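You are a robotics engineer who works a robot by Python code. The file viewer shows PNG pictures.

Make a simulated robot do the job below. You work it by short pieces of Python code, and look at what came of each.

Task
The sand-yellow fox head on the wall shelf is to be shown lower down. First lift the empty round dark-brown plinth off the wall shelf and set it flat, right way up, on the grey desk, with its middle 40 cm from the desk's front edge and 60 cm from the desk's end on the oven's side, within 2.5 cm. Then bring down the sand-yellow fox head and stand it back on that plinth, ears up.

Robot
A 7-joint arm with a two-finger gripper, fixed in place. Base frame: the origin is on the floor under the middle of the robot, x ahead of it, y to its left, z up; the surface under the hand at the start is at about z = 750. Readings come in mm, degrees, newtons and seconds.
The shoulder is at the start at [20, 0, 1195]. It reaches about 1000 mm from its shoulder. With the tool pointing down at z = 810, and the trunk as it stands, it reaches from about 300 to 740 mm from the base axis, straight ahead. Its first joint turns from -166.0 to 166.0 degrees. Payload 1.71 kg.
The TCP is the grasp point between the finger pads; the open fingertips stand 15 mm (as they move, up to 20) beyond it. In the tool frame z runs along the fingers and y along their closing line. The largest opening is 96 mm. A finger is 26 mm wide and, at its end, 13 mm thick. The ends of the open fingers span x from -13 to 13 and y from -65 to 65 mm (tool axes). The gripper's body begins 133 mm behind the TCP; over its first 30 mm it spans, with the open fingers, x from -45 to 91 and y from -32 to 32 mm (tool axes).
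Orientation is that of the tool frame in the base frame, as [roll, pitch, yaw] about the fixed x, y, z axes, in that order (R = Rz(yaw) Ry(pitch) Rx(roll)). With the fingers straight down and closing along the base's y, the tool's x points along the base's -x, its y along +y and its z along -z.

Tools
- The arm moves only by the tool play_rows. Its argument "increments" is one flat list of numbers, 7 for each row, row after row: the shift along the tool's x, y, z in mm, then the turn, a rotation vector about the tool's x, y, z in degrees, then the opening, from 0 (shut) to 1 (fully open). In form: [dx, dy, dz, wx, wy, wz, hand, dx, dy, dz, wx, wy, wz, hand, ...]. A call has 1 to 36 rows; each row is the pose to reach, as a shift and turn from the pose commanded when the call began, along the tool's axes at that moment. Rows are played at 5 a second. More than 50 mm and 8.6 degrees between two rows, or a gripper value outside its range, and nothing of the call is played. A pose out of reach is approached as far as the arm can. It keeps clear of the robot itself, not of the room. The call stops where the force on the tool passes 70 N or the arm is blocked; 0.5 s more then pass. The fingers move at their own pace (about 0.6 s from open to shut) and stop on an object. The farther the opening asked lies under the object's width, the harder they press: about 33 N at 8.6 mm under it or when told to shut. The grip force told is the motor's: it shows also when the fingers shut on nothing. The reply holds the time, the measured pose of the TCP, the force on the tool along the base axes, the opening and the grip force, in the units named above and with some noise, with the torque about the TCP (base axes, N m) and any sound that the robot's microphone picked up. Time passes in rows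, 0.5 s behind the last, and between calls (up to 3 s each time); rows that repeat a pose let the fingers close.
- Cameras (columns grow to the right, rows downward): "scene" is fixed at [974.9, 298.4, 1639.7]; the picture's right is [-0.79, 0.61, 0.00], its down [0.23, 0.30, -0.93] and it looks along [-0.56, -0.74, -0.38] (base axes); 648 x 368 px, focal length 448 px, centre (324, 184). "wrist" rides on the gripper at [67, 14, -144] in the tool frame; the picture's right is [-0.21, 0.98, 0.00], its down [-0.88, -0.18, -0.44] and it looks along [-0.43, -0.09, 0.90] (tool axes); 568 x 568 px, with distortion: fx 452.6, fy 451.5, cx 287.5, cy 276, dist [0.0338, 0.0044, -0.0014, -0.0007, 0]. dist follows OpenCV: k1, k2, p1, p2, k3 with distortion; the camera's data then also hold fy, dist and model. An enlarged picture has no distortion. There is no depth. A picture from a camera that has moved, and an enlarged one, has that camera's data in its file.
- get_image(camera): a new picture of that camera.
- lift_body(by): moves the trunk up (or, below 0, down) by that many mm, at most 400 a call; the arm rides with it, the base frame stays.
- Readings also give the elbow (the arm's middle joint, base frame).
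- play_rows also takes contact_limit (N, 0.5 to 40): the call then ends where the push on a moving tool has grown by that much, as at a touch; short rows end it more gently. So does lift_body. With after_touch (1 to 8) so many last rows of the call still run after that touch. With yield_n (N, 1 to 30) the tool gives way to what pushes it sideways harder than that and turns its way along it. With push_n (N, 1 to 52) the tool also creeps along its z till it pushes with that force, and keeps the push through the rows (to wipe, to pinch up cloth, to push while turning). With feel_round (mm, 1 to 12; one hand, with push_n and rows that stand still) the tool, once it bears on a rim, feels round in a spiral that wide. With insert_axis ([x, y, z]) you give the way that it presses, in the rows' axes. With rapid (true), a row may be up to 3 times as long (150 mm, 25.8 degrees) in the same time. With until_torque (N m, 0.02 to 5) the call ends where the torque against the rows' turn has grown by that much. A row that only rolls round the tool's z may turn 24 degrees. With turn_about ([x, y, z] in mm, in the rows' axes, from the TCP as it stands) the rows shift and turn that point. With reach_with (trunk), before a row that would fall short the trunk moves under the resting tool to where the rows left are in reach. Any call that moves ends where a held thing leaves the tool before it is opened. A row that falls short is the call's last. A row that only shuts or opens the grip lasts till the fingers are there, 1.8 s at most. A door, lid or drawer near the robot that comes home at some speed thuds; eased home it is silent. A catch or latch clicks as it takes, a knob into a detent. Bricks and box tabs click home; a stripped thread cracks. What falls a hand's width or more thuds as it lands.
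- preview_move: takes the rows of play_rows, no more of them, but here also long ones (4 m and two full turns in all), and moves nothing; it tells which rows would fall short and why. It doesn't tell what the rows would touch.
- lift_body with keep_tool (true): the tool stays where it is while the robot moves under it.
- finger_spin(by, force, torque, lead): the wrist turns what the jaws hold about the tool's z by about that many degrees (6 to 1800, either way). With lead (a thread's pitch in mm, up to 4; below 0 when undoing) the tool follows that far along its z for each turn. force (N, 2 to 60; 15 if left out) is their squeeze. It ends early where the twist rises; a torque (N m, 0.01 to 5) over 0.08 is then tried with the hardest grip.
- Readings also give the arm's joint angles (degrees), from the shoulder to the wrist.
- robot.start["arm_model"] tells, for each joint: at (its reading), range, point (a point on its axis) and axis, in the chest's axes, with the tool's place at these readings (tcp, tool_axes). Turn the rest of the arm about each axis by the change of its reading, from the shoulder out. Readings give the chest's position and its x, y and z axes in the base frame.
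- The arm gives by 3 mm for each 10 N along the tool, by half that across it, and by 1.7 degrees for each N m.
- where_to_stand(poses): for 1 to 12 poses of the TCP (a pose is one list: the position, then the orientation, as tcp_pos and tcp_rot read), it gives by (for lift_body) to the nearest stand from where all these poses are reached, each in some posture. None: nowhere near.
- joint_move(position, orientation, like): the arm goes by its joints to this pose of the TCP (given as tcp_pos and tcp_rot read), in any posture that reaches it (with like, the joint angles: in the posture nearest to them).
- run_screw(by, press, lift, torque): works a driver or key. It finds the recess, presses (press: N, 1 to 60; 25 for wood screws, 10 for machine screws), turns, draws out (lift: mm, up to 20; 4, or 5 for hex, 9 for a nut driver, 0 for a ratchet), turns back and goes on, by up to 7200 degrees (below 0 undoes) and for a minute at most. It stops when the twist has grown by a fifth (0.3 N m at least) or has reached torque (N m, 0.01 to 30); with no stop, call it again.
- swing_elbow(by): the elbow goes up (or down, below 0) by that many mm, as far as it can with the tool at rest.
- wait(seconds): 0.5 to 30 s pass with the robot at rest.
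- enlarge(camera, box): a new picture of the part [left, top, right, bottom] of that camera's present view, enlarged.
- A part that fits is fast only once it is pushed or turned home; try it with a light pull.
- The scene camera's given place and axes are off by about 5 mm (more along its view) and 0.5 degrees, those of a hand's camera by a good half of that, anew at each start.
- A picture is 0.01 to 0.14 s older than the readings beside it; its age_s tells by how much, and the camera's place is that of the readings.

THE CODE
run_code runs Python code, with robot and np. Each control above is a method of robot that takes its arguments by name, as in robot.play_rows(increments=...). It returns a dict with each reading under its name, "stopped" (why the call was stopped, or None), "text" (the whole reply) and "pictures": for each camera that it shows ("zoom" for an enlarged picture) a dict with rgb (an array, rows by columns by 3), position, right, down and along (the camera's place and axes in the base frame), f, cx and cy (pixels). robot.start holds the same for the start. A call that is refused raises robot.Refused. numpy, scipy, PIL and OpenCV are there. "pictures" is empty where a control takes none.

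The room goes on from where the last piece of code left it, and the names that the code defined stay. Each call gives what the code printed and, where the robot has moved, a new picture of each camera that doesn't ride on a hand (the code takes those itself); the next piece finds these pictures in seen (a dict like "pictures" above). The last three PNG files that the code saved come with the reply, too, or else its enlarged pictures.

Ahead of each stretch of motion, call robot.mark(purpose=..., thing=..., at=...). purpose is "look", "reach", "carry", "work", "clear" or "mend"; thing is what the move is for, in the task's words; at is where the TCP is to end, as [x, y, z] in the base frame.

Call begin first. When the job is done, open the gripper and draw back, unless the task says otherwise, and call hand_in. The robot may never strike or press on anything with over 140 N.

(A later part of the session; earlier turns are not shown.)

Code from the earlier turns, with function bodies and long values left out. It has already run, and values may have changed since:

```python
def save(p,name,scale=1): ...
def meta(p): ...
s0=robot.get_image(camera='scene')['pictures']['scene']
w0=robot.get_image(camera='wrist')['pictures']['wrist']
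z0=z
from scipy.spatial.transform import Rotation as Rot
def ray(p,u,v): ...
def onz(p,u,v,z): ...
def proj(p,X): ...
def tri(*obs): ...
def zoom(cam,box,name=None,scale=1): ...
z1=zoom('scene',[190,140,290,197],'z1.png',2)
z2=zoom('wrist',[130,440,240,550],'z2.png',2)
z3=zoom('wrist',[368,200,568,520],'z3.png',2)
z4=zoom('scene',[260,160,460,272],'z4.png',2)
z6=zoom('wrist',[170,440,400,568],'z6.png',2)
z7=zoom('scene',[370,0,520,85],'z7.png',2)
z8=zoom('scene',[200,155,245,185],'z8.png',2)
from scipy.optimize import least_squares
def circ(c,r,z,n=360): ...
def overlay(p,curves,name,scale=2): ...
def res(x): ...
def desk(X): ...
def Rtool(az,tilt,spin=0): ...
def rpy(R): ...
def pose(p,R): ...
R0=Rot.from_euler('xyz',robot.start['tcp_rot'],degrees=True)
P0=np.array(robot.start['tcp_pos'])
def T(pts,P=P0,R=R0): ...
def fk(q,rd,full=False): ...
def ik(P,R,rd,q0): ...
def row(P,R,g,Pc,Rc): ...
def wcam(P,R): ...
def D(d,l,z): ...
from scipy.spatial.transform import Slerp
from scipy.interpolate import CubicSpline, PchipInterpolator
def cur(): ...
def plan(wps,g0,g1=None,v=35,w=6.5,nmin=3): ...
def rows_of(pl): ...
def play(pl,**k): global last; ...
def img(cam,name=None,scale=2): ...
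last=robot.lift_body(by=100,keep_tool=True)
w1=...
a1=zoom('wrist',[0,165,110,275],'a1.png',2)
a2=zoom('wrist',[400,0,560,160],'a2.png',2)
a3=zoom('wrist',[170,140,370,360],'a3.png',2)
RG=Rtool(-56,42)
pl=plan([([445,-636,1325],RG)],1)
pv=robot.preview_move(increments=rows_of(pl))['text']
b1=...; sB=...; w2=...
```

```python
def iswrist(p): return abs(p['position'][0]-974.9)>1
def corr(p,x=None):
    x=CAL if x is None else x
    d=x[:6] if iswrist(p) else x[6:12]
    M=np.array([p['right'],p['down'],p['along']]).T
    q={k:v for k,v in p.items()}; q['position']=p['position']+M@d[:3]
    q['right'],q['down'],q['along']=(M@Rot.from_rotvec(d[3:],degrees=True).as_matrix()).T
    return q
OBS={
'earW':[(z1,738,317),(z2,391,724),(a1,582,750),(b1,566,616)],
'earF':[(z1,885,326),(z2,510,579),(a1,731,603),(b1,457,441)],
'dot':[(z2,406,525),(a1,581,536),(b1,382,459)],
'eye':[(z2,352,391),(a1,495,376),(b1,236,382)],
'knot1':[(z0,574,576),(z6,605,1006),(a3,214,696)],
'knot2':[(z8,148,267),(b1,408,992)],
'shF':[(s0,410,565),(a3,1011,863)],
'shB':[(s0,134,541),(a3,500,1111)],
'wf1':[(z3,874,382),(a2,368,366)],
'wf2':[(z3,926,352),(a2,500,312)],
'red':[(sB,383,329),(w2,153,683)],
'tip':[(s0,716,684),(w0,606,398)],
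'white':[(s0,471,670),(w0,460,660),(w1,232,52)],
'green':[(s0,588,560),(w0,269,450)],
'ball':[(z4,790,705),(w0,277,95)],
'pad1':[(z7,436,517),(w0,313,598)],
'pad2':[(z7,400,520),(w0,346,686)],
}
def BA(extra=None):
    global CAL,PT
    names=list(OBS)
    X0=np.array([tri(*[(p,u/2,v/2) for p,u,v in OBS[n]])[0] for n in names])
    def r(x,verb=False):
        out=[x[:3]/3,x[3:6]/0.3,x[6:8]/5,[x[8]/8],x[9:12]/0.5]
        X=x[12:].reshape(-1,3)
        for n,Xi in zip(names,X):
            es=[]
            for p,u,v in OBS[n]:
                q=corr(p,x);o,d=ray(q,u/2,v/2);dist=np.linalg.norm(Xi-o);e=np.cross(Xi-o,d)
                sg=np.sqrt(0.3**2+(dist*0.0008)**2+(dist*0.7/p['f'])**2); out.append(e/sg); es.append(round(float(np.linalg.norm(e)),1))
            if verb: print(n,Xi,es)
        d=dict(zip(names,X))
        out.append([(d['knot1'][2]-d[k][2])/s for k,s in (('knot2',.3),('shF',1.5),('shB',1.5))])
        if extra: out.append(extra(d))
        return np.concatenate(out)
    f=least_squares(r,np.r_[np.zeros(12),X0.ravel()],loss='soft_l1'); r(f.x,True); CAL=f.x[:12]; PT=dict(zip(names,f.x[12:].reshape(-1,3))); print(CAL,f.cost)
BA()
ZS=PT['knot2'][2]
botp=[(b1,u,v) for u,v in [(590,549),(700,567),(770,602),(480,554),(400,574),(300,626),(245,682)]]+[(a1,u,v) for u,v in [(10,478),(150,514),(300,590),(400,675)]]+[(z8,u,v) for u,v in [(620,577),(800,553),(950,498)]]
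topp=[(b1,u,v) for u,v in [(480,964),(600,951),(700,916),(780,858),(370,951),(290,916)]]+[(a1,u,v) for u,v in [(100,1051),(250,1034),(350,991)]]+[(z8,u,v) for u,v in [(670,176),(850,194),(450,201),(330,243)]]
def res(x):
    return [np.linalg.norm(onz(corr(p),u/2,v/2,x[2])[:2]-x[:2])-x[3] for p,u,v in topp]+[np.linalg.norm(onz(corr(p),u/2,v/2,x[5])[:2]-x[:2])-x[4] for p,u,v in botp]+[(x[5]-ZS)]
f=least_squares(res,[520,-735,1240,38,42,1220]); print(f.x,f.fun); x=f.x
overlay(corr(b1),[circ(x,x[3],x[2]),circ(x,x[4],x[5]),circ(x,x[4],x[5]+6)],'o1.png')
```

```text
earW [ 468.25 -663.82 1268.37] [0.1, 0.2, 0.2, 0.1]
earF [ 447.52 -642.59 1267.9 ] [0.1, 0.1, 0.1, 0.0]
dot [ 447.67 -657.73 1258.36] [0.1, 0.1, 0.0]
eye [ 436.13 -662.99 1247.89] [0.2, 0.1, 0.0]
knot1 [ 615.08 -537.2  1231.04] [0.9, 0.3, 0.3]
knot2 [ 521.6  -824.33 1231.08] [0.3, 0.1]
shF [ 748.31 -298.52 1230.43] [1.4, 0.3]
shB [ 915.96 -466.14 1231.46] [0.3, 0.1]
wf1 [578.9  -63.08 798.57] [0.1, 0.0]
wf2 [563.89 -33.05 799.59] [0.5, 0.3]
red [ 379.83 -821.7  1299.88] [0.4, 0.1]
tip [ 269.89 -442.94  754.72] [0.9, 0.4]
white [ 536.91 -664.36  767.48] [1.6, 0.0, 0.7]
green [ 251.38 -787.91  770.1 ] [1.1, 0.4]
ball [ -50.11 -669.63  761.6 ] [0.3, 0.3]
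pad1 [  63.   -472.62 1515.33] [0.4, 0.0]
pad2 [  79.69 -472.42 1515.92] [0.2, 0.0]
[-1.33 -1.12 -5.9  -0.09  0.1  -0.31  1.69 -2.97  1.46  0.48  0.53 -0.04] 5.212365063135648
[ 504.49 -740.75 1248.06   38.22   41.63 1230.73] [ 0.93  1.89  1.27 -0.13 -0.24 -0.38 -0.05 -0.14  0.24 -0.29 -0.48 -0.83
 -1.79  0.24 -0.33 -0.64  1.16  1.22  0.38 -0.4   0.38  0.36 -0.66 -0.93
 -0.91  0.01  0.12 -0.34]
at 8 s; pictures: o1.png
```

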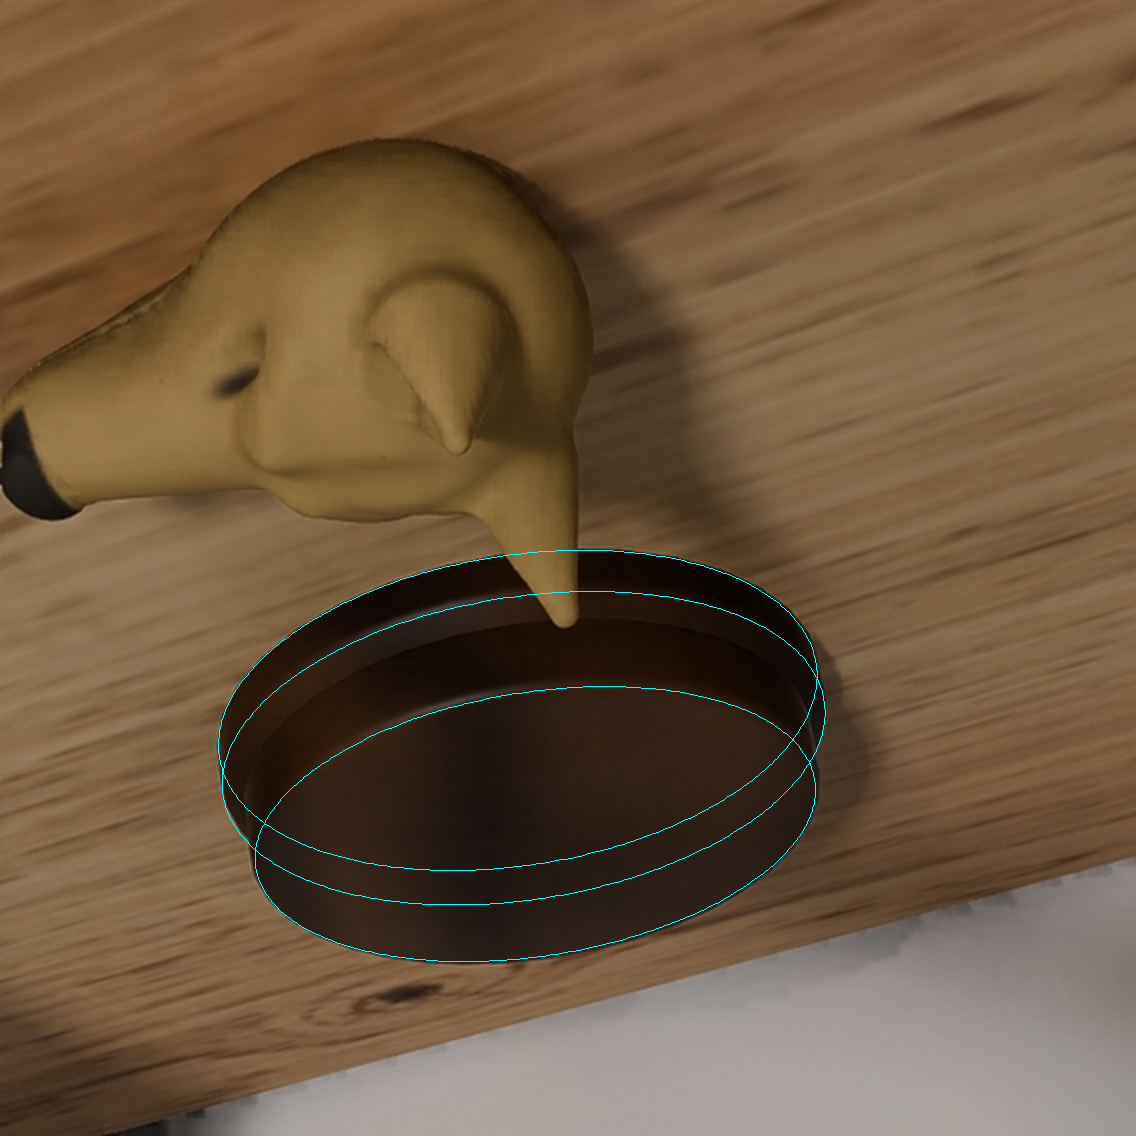

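```python
def ex(d):
    a=R0.inv().apply(d['pad1']-P0);b=R0.inv().apply(d['pad2']-P0); return [(a[0]+b[0])/1.0]
BA(ex); ZS=PT['knot2'][2]
f=least_squares(res,[520,-735,1240,38,42,1220]); print(f.x); PL=f.x
sC=zoom('scene',[225,120,305,165])
P2,R2=cur()
cs=[]
for s in (1,-1):
    cs.append(T([[-13,48*s,0],[-13,52*s,15],[13,52*s,15],[13,48*s,0],[-13,48*s,0]],P2,R2)); cs.append(T([[0,48*s,0]],P2,R2))
cs.append(T([[-13,62,0],[-13,65,12],[13,65,12],[13,62,0],[-13,62,0]],P2,R2))
overlay(corr(sC),cs,'o1.png')
b2=zoom('wrist',[90,240,200,350]); overlay(corr(b2),cs,'o2.png')
b3=zoom('wrist',[390,190,505,305]); overlay(corr(b3),cs,'o3.png')
```

```text
earW [ 468.14 -663.74 1270.58] [0.2, 0.2, 0.2, 0.1]
earF [ 447.51 -642.55 1270.1 ] [0.1, 0.1, 0.0, 0.0]
dot [ 447.61 -657.64 1260.62] [0.2, 0.1, 0.0]
eye [ 436.11 -662.89 1250.16] [0.1, 0.1, 0.0]
knot1 [ 614.57 -537.54 1233.39] [0.9, 0.4, 0.3]
knot2 [ 521.08 -823.75 1233.41] [0.3, 0.1]
shF [ 747.51 -299.6  1232.86] [1.3, 0.3]
shB [ 914.33 -466.97 1233.93] [0.2, 0.2]
wf1 [575.57 -67.33 806.91] [0.1, 0.1]
wf2 [560.65 -37.62 808.04] [0.7, 0.4]
red [ 379.81 -821.19 1301.9 ] [0.5, 0.1]
tip [ 270.55 -443.81  758.32] [0.7, 0.3]
white [ 536.43 -664.61  771.11] [1.9, 0.2, 1.0]
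green [ 251.83 -787.83  773.63] [1.2, 0.4]
ball [ -48.69 -669.78  764.92] [0.1, 0.1]
pad1 [  64.75 -472.75 1516.12] [0.4, 0.1]
pad2 [  81.46 -472.55 1516.73] [0.3, 0.0]
[-0.83  0.76 -6.13 -0.09  0.03 -0.28  0.71 -4.9   4.96  0.49  0.55  0.  ] 5.817439321573991
[ 504.23 -740.55 1250.21   38.21   41.5  1232.98]
at 8 s; pictures: o1.png, o2.png, o3.png
```

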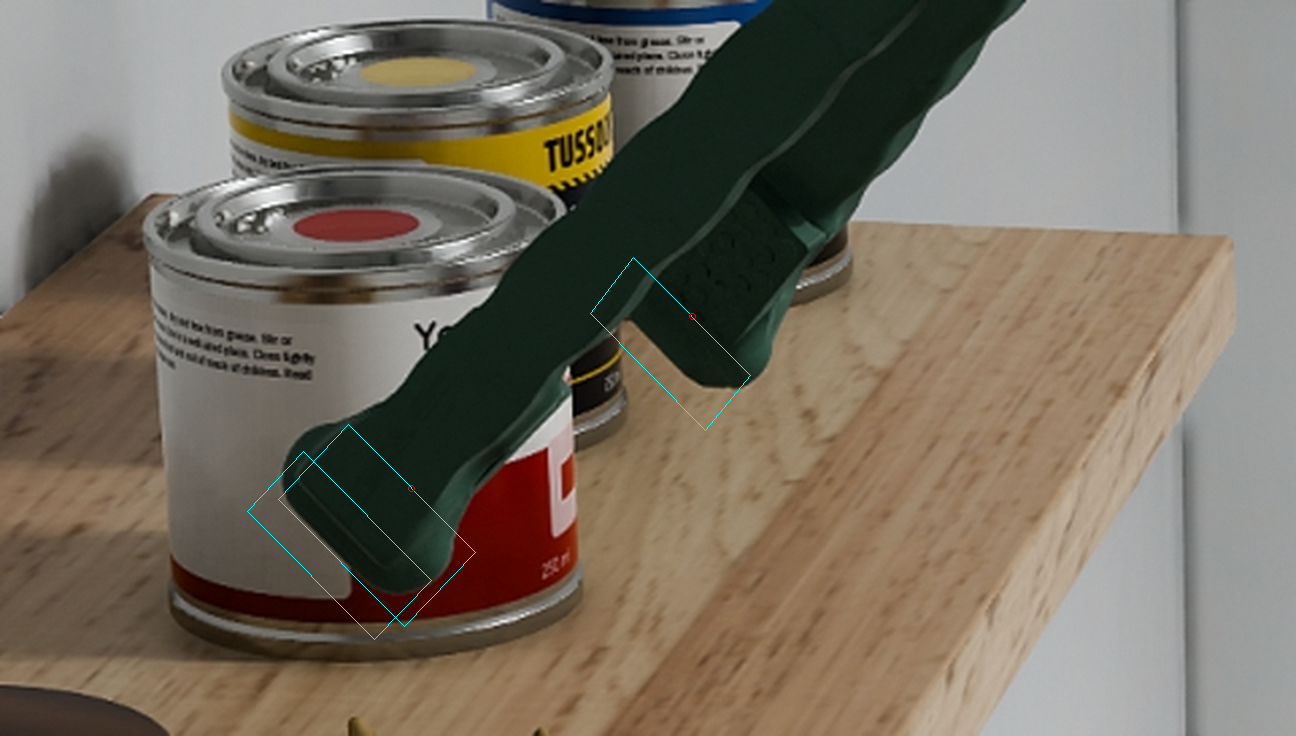

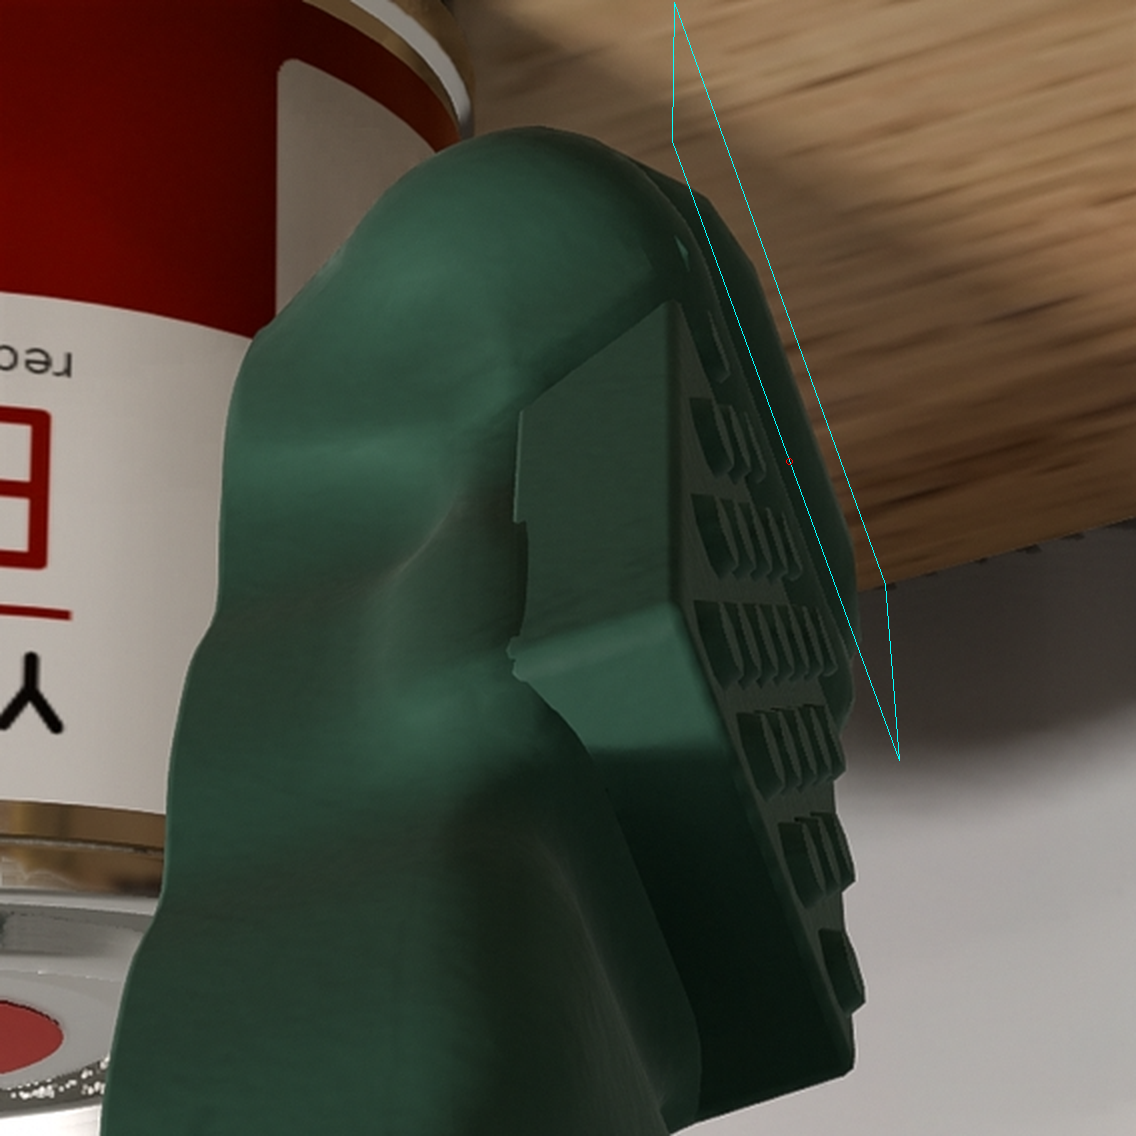

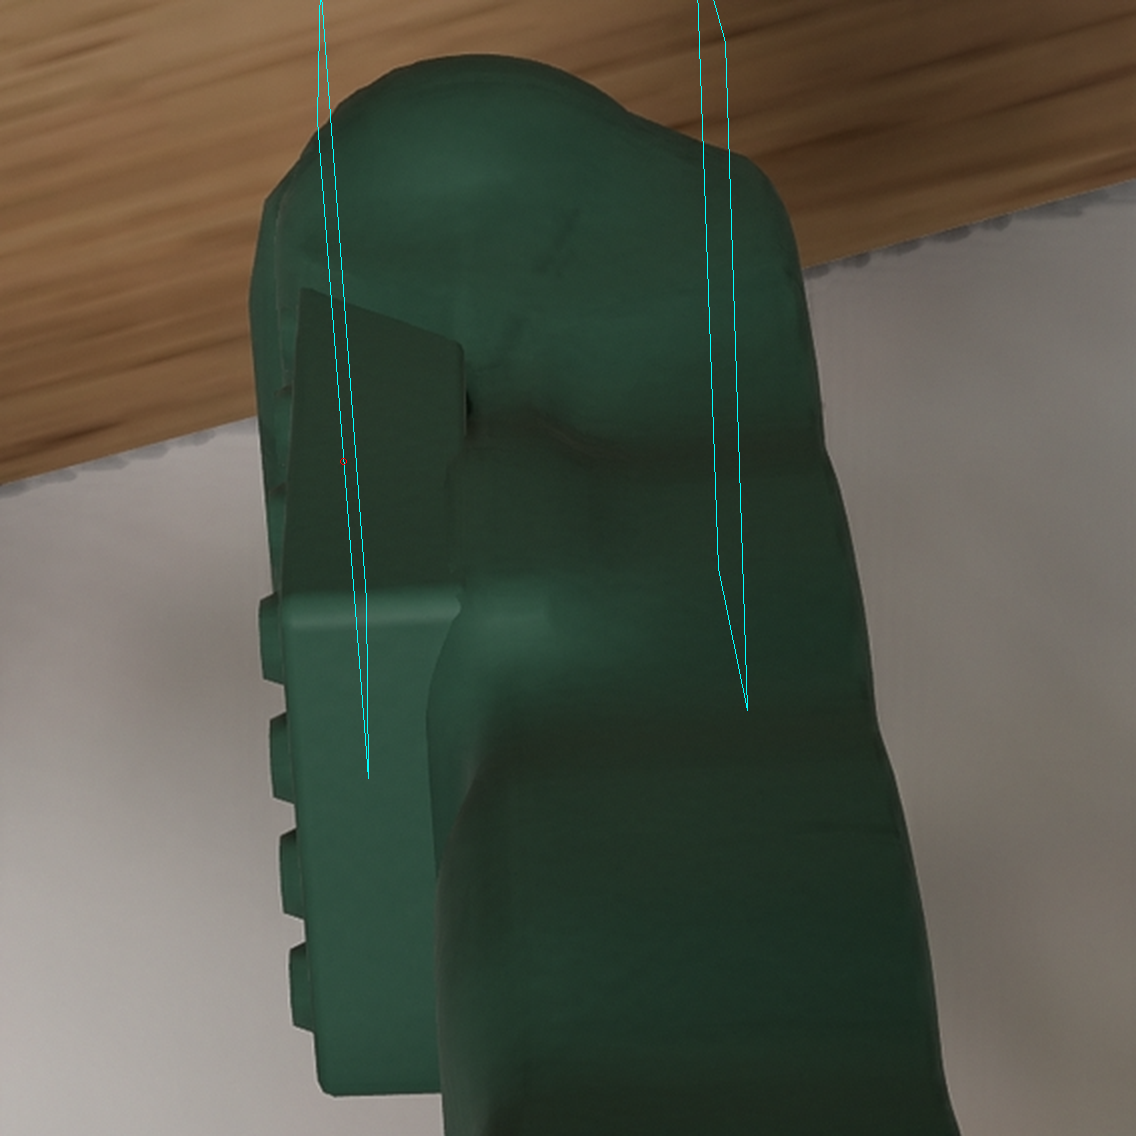

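```python
def onplane(p,u,v,P,n):
    o,d=ray(p,u,v); return o+d*((P-o)@n)/(d@n)
yt=R2.apply([0,1,0])
lo=[onplane(corr(sC),395/2,592/2,P2+54*yt,yt),onplane(corr(sC),732/2,387/2,P2-52*yt,yt)]
print([l-P2 for l in lo])
drop=np.mean([P2[2]-l[2] for l in lo])+0.5
zg=ZS+drop+3.2; print('zg',zg)
h=np.array([np.cos(np.radians(-56)),np.sin(np.radians(-56)),0]); up=np.array([0,0,1.])
PG=np.r_[PL[:2],zg]-4*h
pl=plan([(PG-16*h+26*up,RG),(PG,RG)],1,v=14)
pv=robot.preview_move(increments=rows_of(pl))['text']; print(pv,len(pl),PG)
if 'every row' in pv and 1248<zg<1255:
    robot.mark(purpose='reach',thing='empty round dark-brown plinth',at=[float(a) for a in PG])
    play(pl)
    w3=img('wrist','w3.png'); rd3=dict(last)
    sD=zoom('scene',[190,140,270,185],'sD.png',2)
```

```text
[array([ 45.21,  29.57, -14.  ]), array([-45.71, -25.17, -12.35])]
zg 1250.283291318491
every row is in reach 13 [ 501.99 -737.23 1250.28]
t: 12.0
tcp_pos: [500.0, -735.2, 1251.3]
tcp_rot: [-180.0, 41.8, 124.3]
ft_force: [0.9, 0.9, -0.6]
wrist_torque: [0.01, 0.01, 0.0]
finger_gap: 95.9
grip_force: 0.1
joint angles: [52.2, 57.5, -18.4, 45.9, 27.8, 37.2, -16.4]
elbow: [232.2, -291.0, 1480.9]
joints allow a turn about the tool's z of: [190.0, -180.0]
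trunk travel left (down, up): [-375.0, 11.0]
chest position: [20.2, 1.1, 1295.6]
chest axes: [[0.9999, 0.0, -0.0166], [0.0, 1.0, 0.0001], [0.0166, -0.0001, 0.9999]]
at 12 s; pictures: scene, w3.png, sD.png
```

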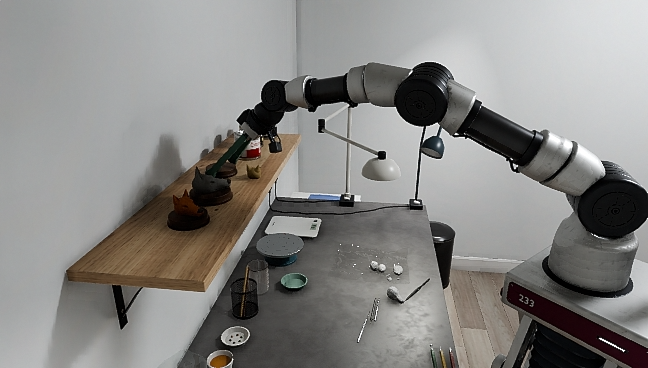

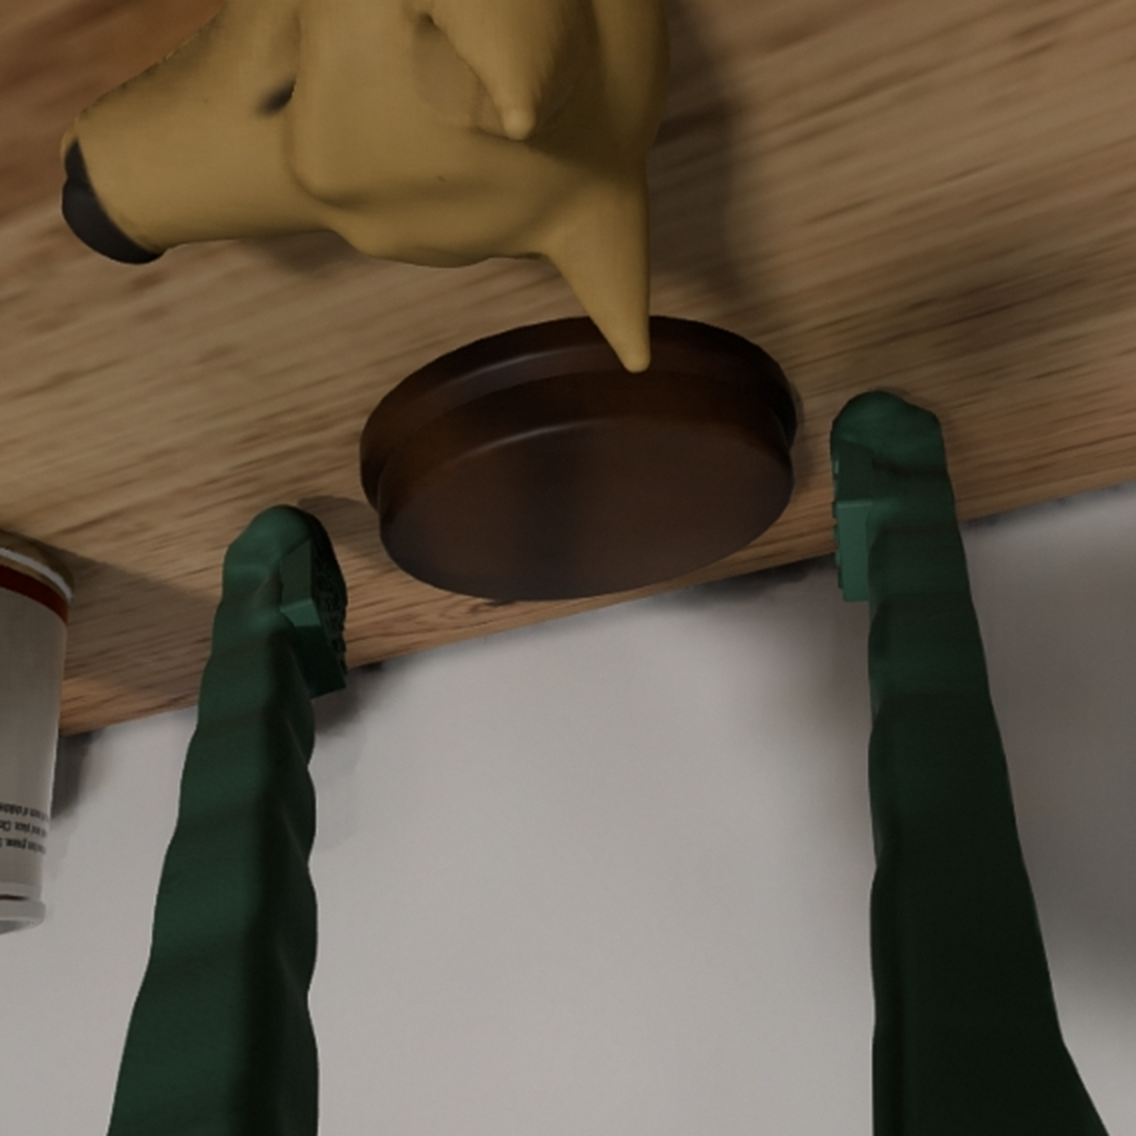

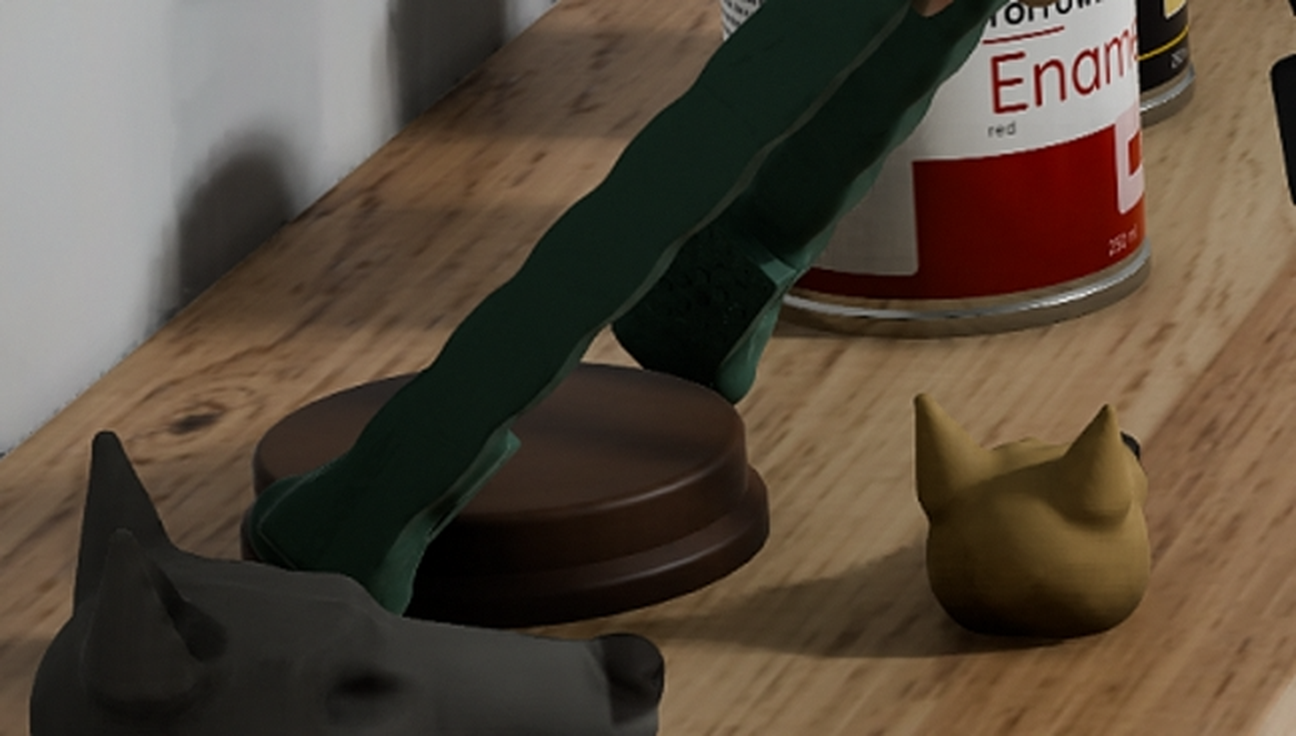

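```python
c1=zoom('wrist',[130,60,450,380],'c1.png',2)
OBS['earW'].append((w3,637,361)); OBS['earF'].append((w3,517,125)); OBS['dot'].append((w3,441,178)); OBS['eye'].append((w3,278,99))
def ex(d):
    a=R0.inv().apply(d['pad1']-P0);b=R0.inv().apply(d['pad2']-P0); return [(a[0]+b[0])/1.5,(d['tip'][2]-752)/4]
BA(ex); ZS=PT['knot2'][2]
botp+=[(w3,u,v) for u,v in [(560,318),(480,338),(400,383),(700,322),(760,347)]]
topp+=[(w3,u,v) for u,v in [(540,600),(650,586),(740,547),(440,587)]]
f=least_squares(res,[520,-735,1240,38,42,1220]); print(f.x,f.fun); PL=f.x
P3,R3=cur()
print('tip',tri((corr(w3),141,253),(corr(sD),735/2,403/2)))
print('plinth fwd,lat',(PL[:2]-P3[:2])@h[:2],(PL[:2]-P3[:2])@yt[:2])
x=PL;overlay(corr(w3),[circ(x,x[3],x[2]),circ(x,x[4],x[5]),np.array([np.r_[x[:2],ZS]+s*yt for s in (-60,60)])],'o1.png')
```

```text
earW [ 467.2  -664.2  1270.75] [0.1, 0.1, 0.1, 0.5, 0.3]
earF [ 446.32 -642.93 1270.59] [0.4, 0.2, 0.2, 0.3, 0.2]
dot [ 446.64 -658.   1260.83] [0.3, 0.3, 0.5, 0.5]
eye [ 434.87 -663.11 1250.7 ] [0.3, 0.2, 0.2, 0.2]
knot1 [ 613.41 -538.06 1233.23] [0.9, 0.5, 0.4]
knot2 [ 520.45 -824.54 1233.27] [0.5, 0.2]
shF [ 746.11 -299.99 1232.71] [1.3, 0.3]
shB [ 913.26 -467.09 1233.14] [0.3, 0.2]
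wf1 [570.84 -68.86 811.3 ] [0.4, 0.2]
wf2 [555.98 -39.29 812.51] [0.1, 0.0]
red [ 378.79 -822.65 1301.94] [0.5, 0.1]
tip [ 268.64 -443.33  757.57] [1.7, 0.7]
white [ 534.39 -664.17  770.56] [1.8, 0.1, 0.8]
green [ 249.85 -787.02  773.87] [1.4, 0.5]
ball [ -50.42 -668.83  766.72] [0.0, 0.0]
pad1 [  64.6 -473.6 1518.3] [0.2, 0.1]
pad2 [  81.18 -473.44 1518.81] [0.5, 0.0]
[-2.35  2.39 -6.78  0.11  0.13 -0.21  1.42 -6.43  4.42  0.47  0.55 -0.2 ] 11.536110310005636
[ 503.59 -741.13 1250.17   38.19   41.98 1233.15] [ 1.5   2.45  1.78  0.18  0.31  0.07 -0.36 -0.33  0.17 -0.12 -0.1  -1.
 -2.11 -0.89  0.53 -0.65 -1.42 -0.42 -0.99 -1.24  0.57  0.71  0.02 -0.64
  0.19  0.2  -0.81 -1.11 -0.93 -0.02  0.07  1.21  1.1   0.36  0.94  0.78
 -0.12]
tip (array([ 451.08, -761.76, 1239.5 ]), [0.1, 0.1])
plinth fwd,lat 6.924378347078669 -0.31677492432702886
at 12 s; pictures: c1.png, o1.png
```

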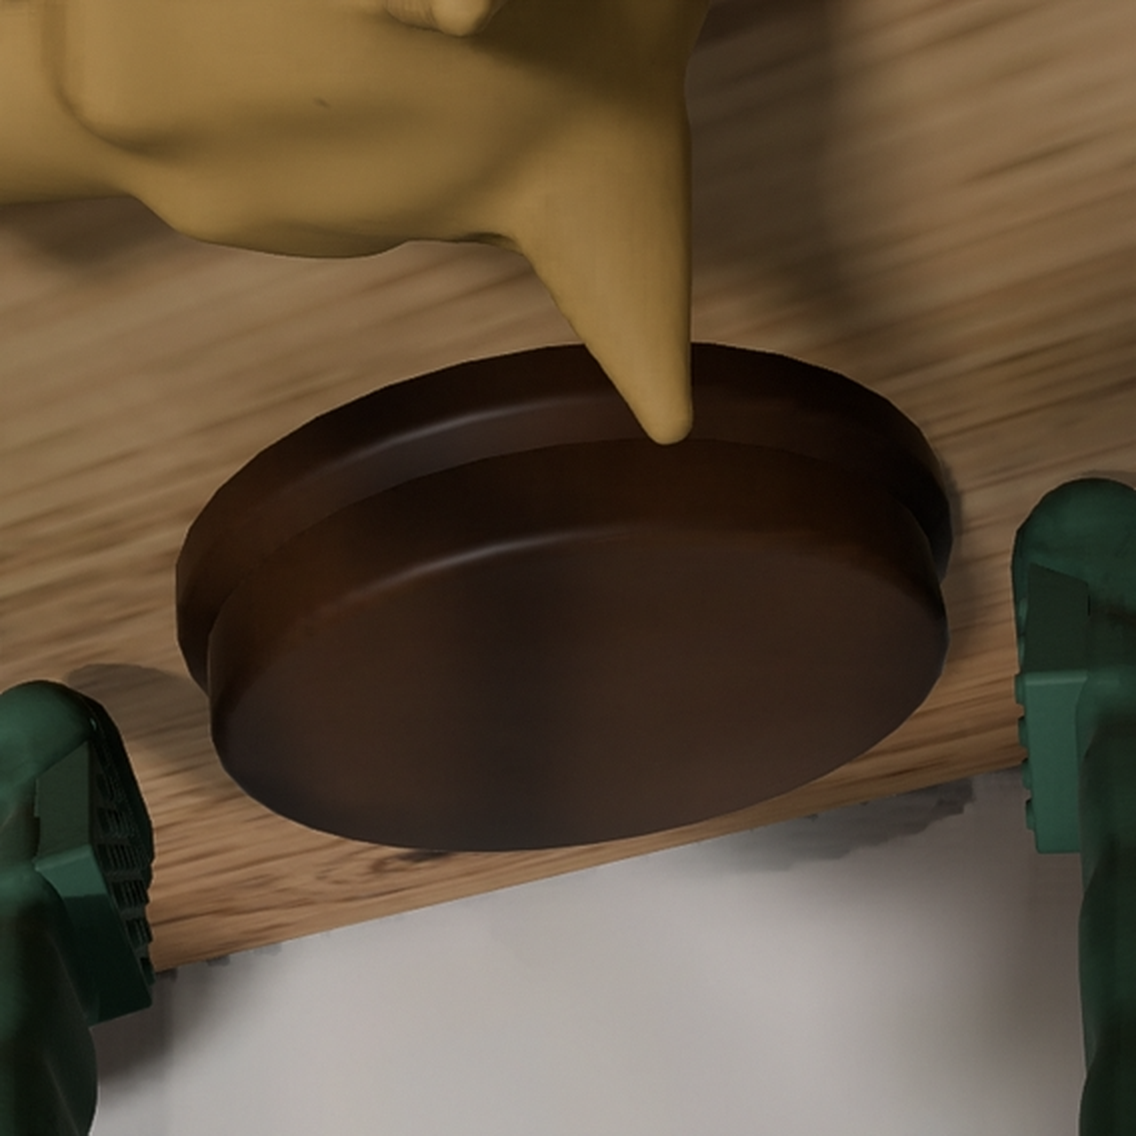

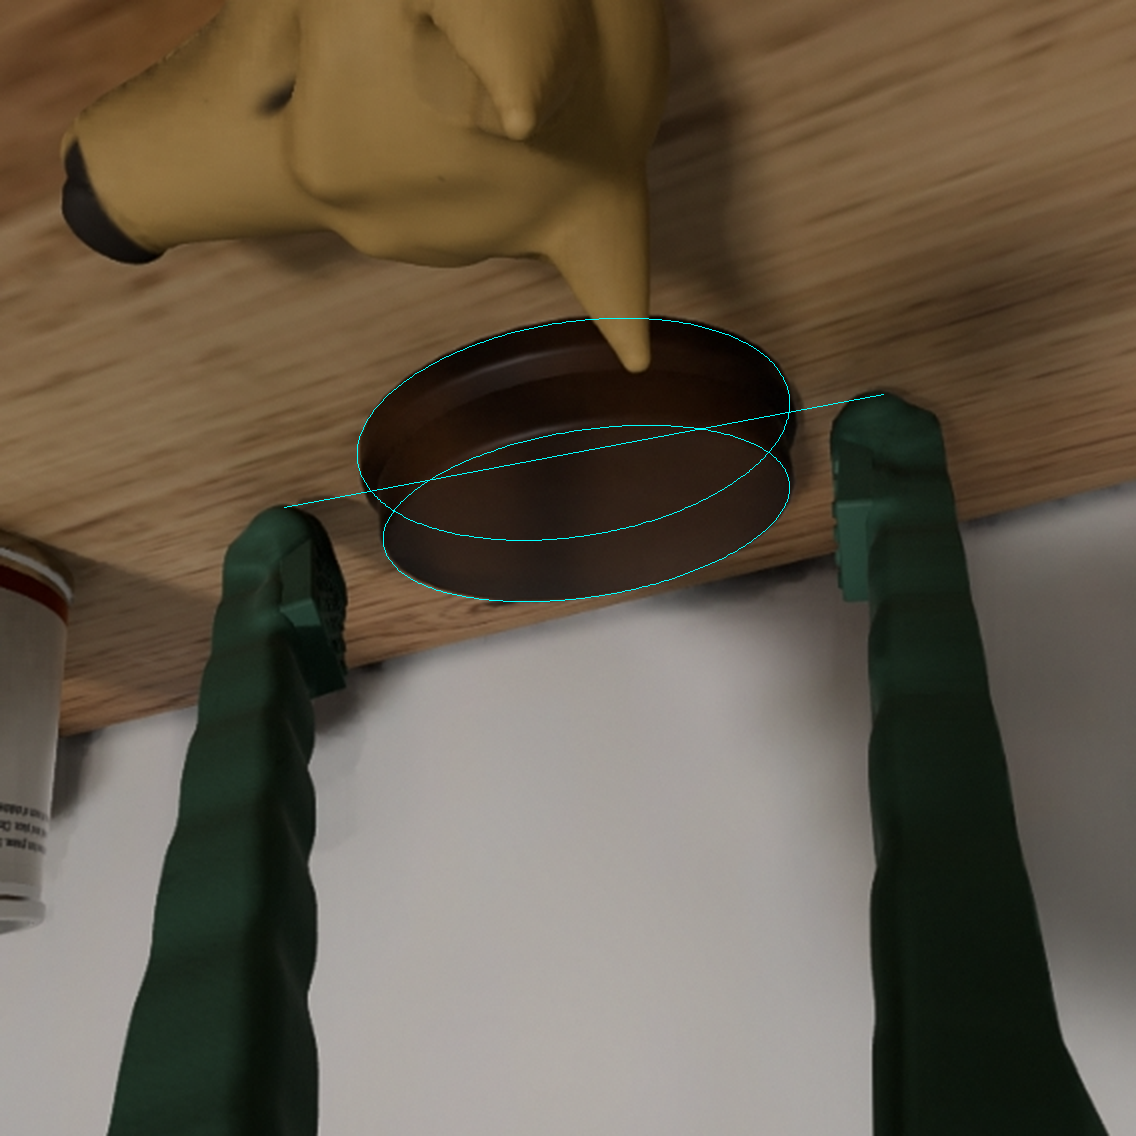

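```python
r=robot.get_image(camera='wrist'); print(r['text'], r['pictures']['wrist']['position'], w3['position'])
Pg=P3+5*h-3.2*up+0.5*yt
robot.mark(purpose='reach',thing='empty round dark-brown plinth',at=[float(a) for a in Pg])
play([((P3+Pg)/2,R3,1),(Pg,R3,1),(Pg,R3,0.92),(Pg,R3,0.84),(Pg,R3,0.72),(Pg,R3,0.72),(Pg,R3,0.72)])
w4=img('wrist','w4.png'); rd4=dict(last)
sE=zoom('scene',[190,140,270,185],'sE.png',2)
```

```text
taken [ 429.6 -607.7 1314.5] [ 429.6 -607.7 1314.5]
t: 14.4
tcp_pos: [505.4, -739.9, 1247.9]
tcp_rot: [-179.9, 41.9, 124.1]
ft_force: [-0.2, 0.4, 0.3]
mean force: [0.05, 0.17, 0.95]
wrist_torque: [0.01, -0.03, 0.0]
finger_gap: 80.2
grip_force: 29.6
joint angles: [52.1, 58.9, -18.9, 43.6, 27.5, 38.0, -15.2]
elbow: [230.2, -291.1, 1472.9]
joints allow a turn about the tool's z of: [190.0, -180.0]
trunk travel left (down, up): [-375.0, 11.0]
chest position: [20.2, 1.1, 1295.6]
chest axes: [[0.9999, 0.0, -0.0166], [0.0, 1.0, 0.0], [0.0166, 0.0, 0.9999]]
at 14 s; pictures: scene, w4.png, sE.png
```

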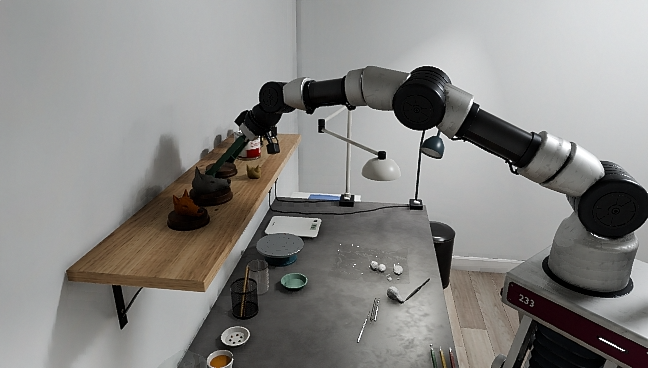

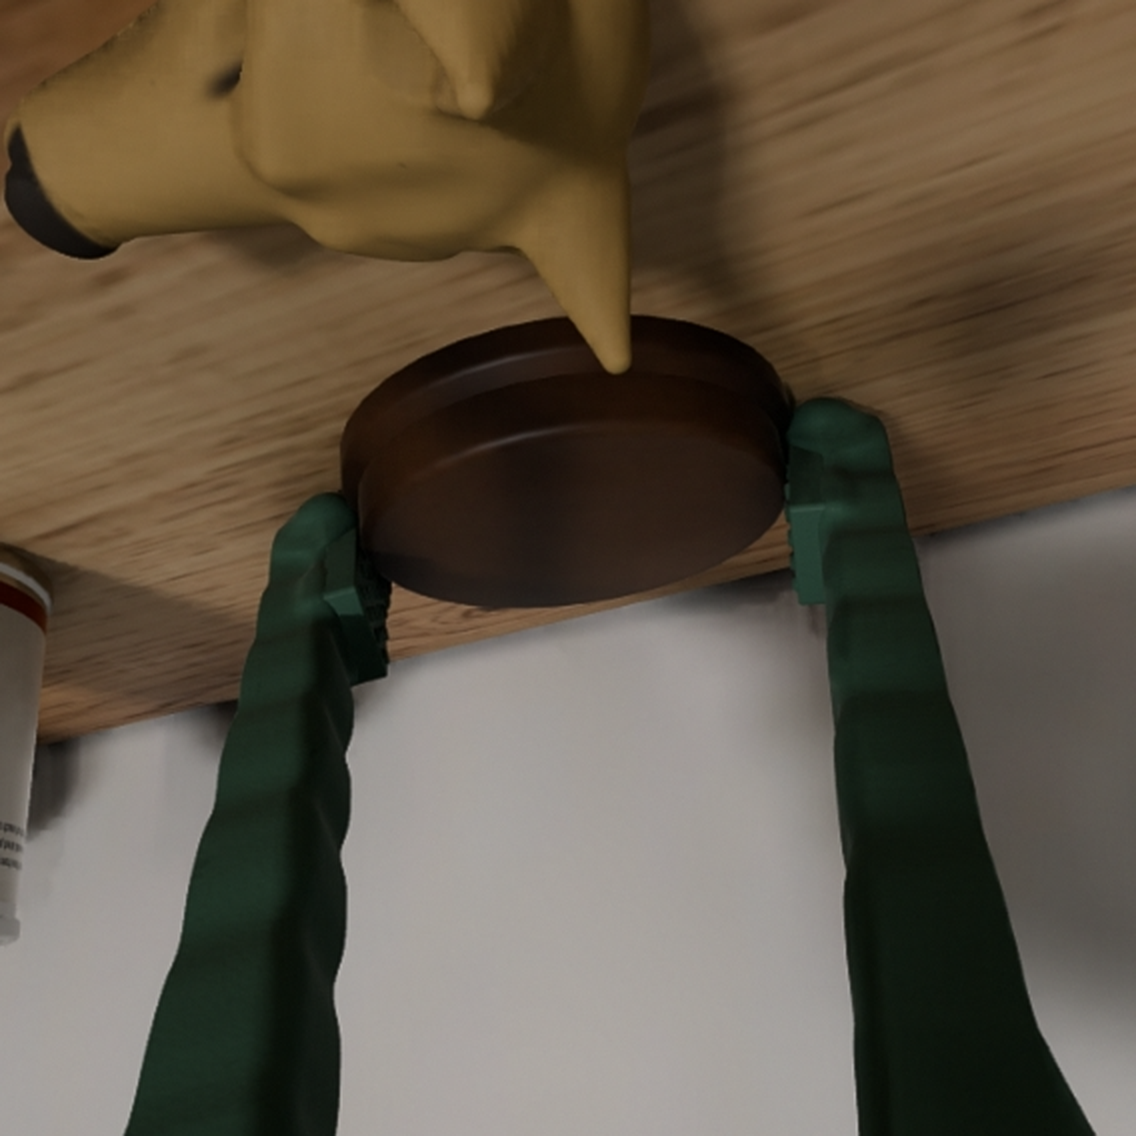

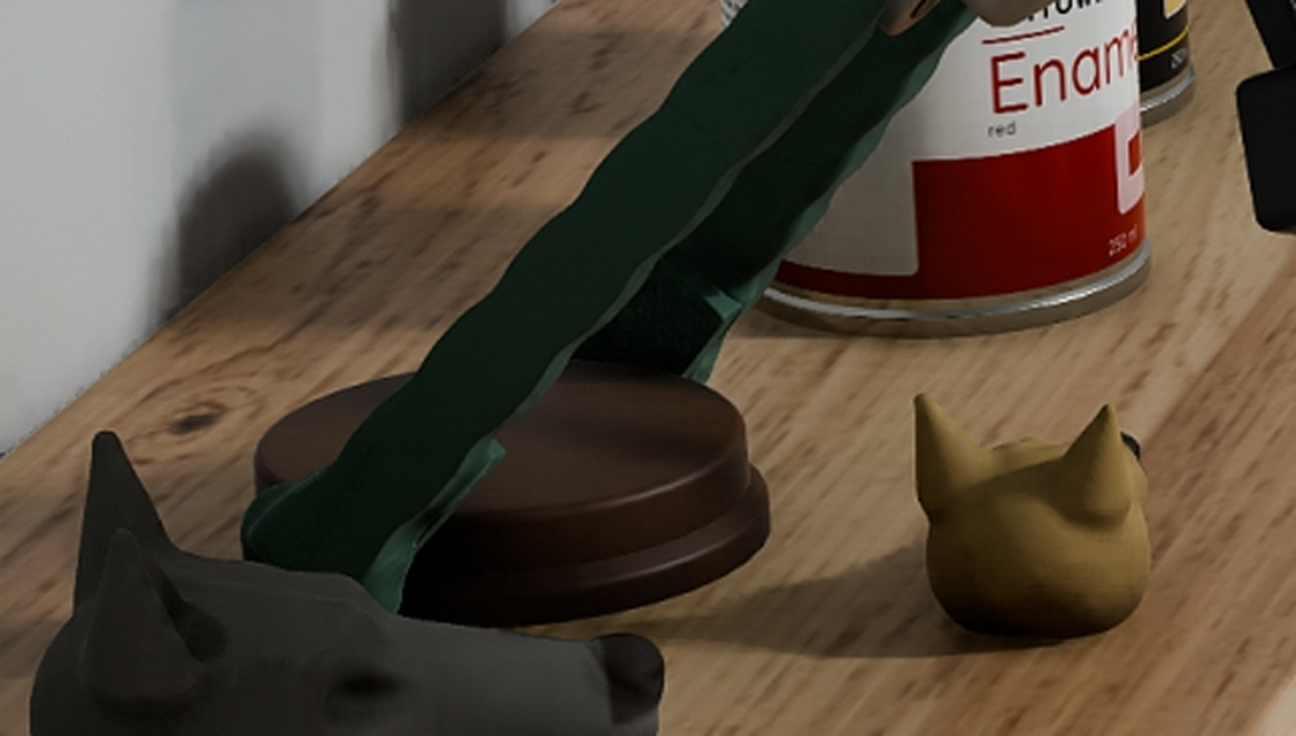

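```python
from scipy.ndimage import map_coordinates, gaussian_filter
def edgepts(p,a,b,n=12,wd=4):
    g=gaussian_filter(np.array(p['rgb'],float),(0.6,0.6,0)); a=np.array(a,float)/2;b=np.array(b,float)/2
    d=(b-a)/np.linalg.norm(b-a);nn=np.array([-d[1],d[0]]);out=[]
    for t in np.linspace(0,1,n):
        c=a+(b-a)*t;s=np.arange(-wd,wd,0.1);q=c+s[:,None]*nn
        v=np.stack([map_coordinates(g[...,k],[q[:,1]-.5,q[:,0]-.5],order=3,mode='nearest') for k in range(3)],1)
        out.append(q[np.argmax(np.linalg.norm(np.gradient(v,axis=0),axis=1))])
    return [(p,u,v) for u,v in out]
EF={'w0a':edgepts(w0,(700,86),(800,163),5),'w0b':edgepts(w0,(950,280),(1125,412),6),'s0':edgepts(s0,(892,600),(912,725),5),'z4':edgepts(z4,(1078,315),(1094,395),3)}
EE={'z3':edgepts(z3,(1125,192),(860,450),6),'a2':edgepts(a2,(985,8),(210,572),6),'a3':edgepts(a3,(960,12),(760,160),3,wd=3)}
def deskfit(zd,cal=True,verb=True):
    F={k:np.array([onz(corr(p) if cal else p,u,v,zd) for p,u,v in e]) for k,e in EF.items()}
    E={k:np.array([onz(corr(p) if cal else p,u,v,zd) for p,u,v in e]) for k,e in EE.items()}
    Fa=np.concatenate(list(F.values()))[:,:2];Ea=np.concatenate(list(E.values()))[:,:2]
    def ax(a): return np.array([np.cos(a),np.sin(a)]),np.array([np.sin(a),-np.cos(a)])
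    def r(x): d,l=ax(x[2]); return np.r_[(Fa-x[:2])@d,(Ea-x[:2])@l]
    f=least_squares(r,[471,136,-0.79],loss='soft_l1');d,l=ax(f.x[2]);t=f.x[:2]+400*d+600*l
    if verb: print(zd,cal,'corner',f.x[:2],np.degrees(f.x[2]),'target',t,f.fun.round(0))
    return f.x[:2],d,l,t
deskfit(750,False);deskfit(750);deskfit(755)
P4,R4=cur(); offP=PL[:2]-P4[:2]; print(offP)
pl=plan([(P4+20*up-5*h,R4),(P4+50*up-20*h,R4),(P4+68*up-45*h,R4)],0.72,v=14)
pv=robot.preview_move(increments=rows_of(pl))['text']; print(pv,len(pl))
if 'every row' in pv:
    robot.mark(purpose='carry',thing='empty round dark-brown plinth',at=[326,-568,768])
    play(pl)
    w5=img('wrist','w5.png'); rd5=dict(last)
    sF=zoom('scene',[200,120,310,182],'sF.png',2)
```

```text
750 False corner [467.84 138.6 ] -44.10780963820856 target [ 337.45 -570.63] [-10. -10.  -9.  -8.  -8.  -3.  -2.  -1.  -0.   1.   2.   4.   4.   5.
   5.   6.   0.   1.   1.  -1.   0.   1.   2.   3.   4.  -8.  -7.  -6.
  -5.  -4.  -3.   2.   4.   5.]
750 True corner [470.21 142.12] -45.137957334188705 target [ 327.08 -564.64] [ 0. -0. -0.  0. -0.  1.  0.  0.  1.  0.  1. -1. -2. -2. -1. -1.  1.  1.
  0. -0.  0.  0.  0.  0.  0. -0. -0. -0. -0. -0. -0.  0.  0. -0.]
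755 True corner [467.33 138.82] -45.101433060632246 target [ 324.66 -568.04] [-0. -0. -0. -0. -0.  0.  0.  0.  0.  0.  1. -0. -1. -1. -1. -0.  1.  1.
  1. -0. -0. -0.  0.  0.  0. -0. -0. -0. -0. -0.  0.  0.  0.  0.]
[-1.81 -1.23]
every row is in reach 9
t: 17.1
tcp_pos: [480.5, -704.0, 1318.4]
tcp_rot: [-179.7, 41.9, 124.2]
ft_force: [-0.2, -0.1, -1.4]
wrist_torque: [0.03, 0.01, -0.03]
finger_gap: 80.2
grip_force: 29.7
joint angles: [50.3, 47.1, -19.1, 55.7, 26.3, 37.8, -17.0]
elbow: [216.1, -252.3, 1541.9]
joints allow a turn about the tool's z of: [200.0, -190.0]
trunk travel left (down, up): [-375.0, 11.0]
chest position: [20.2, 1.0, 1295.6]
chest axes: [[0.9999, 0.0, -0.0166], [0.0, 1.0, 0.0001], [0.0166, -0.0001, 0.9999]]
at 17 s; pictures: scene, w5.png, sF.png
```

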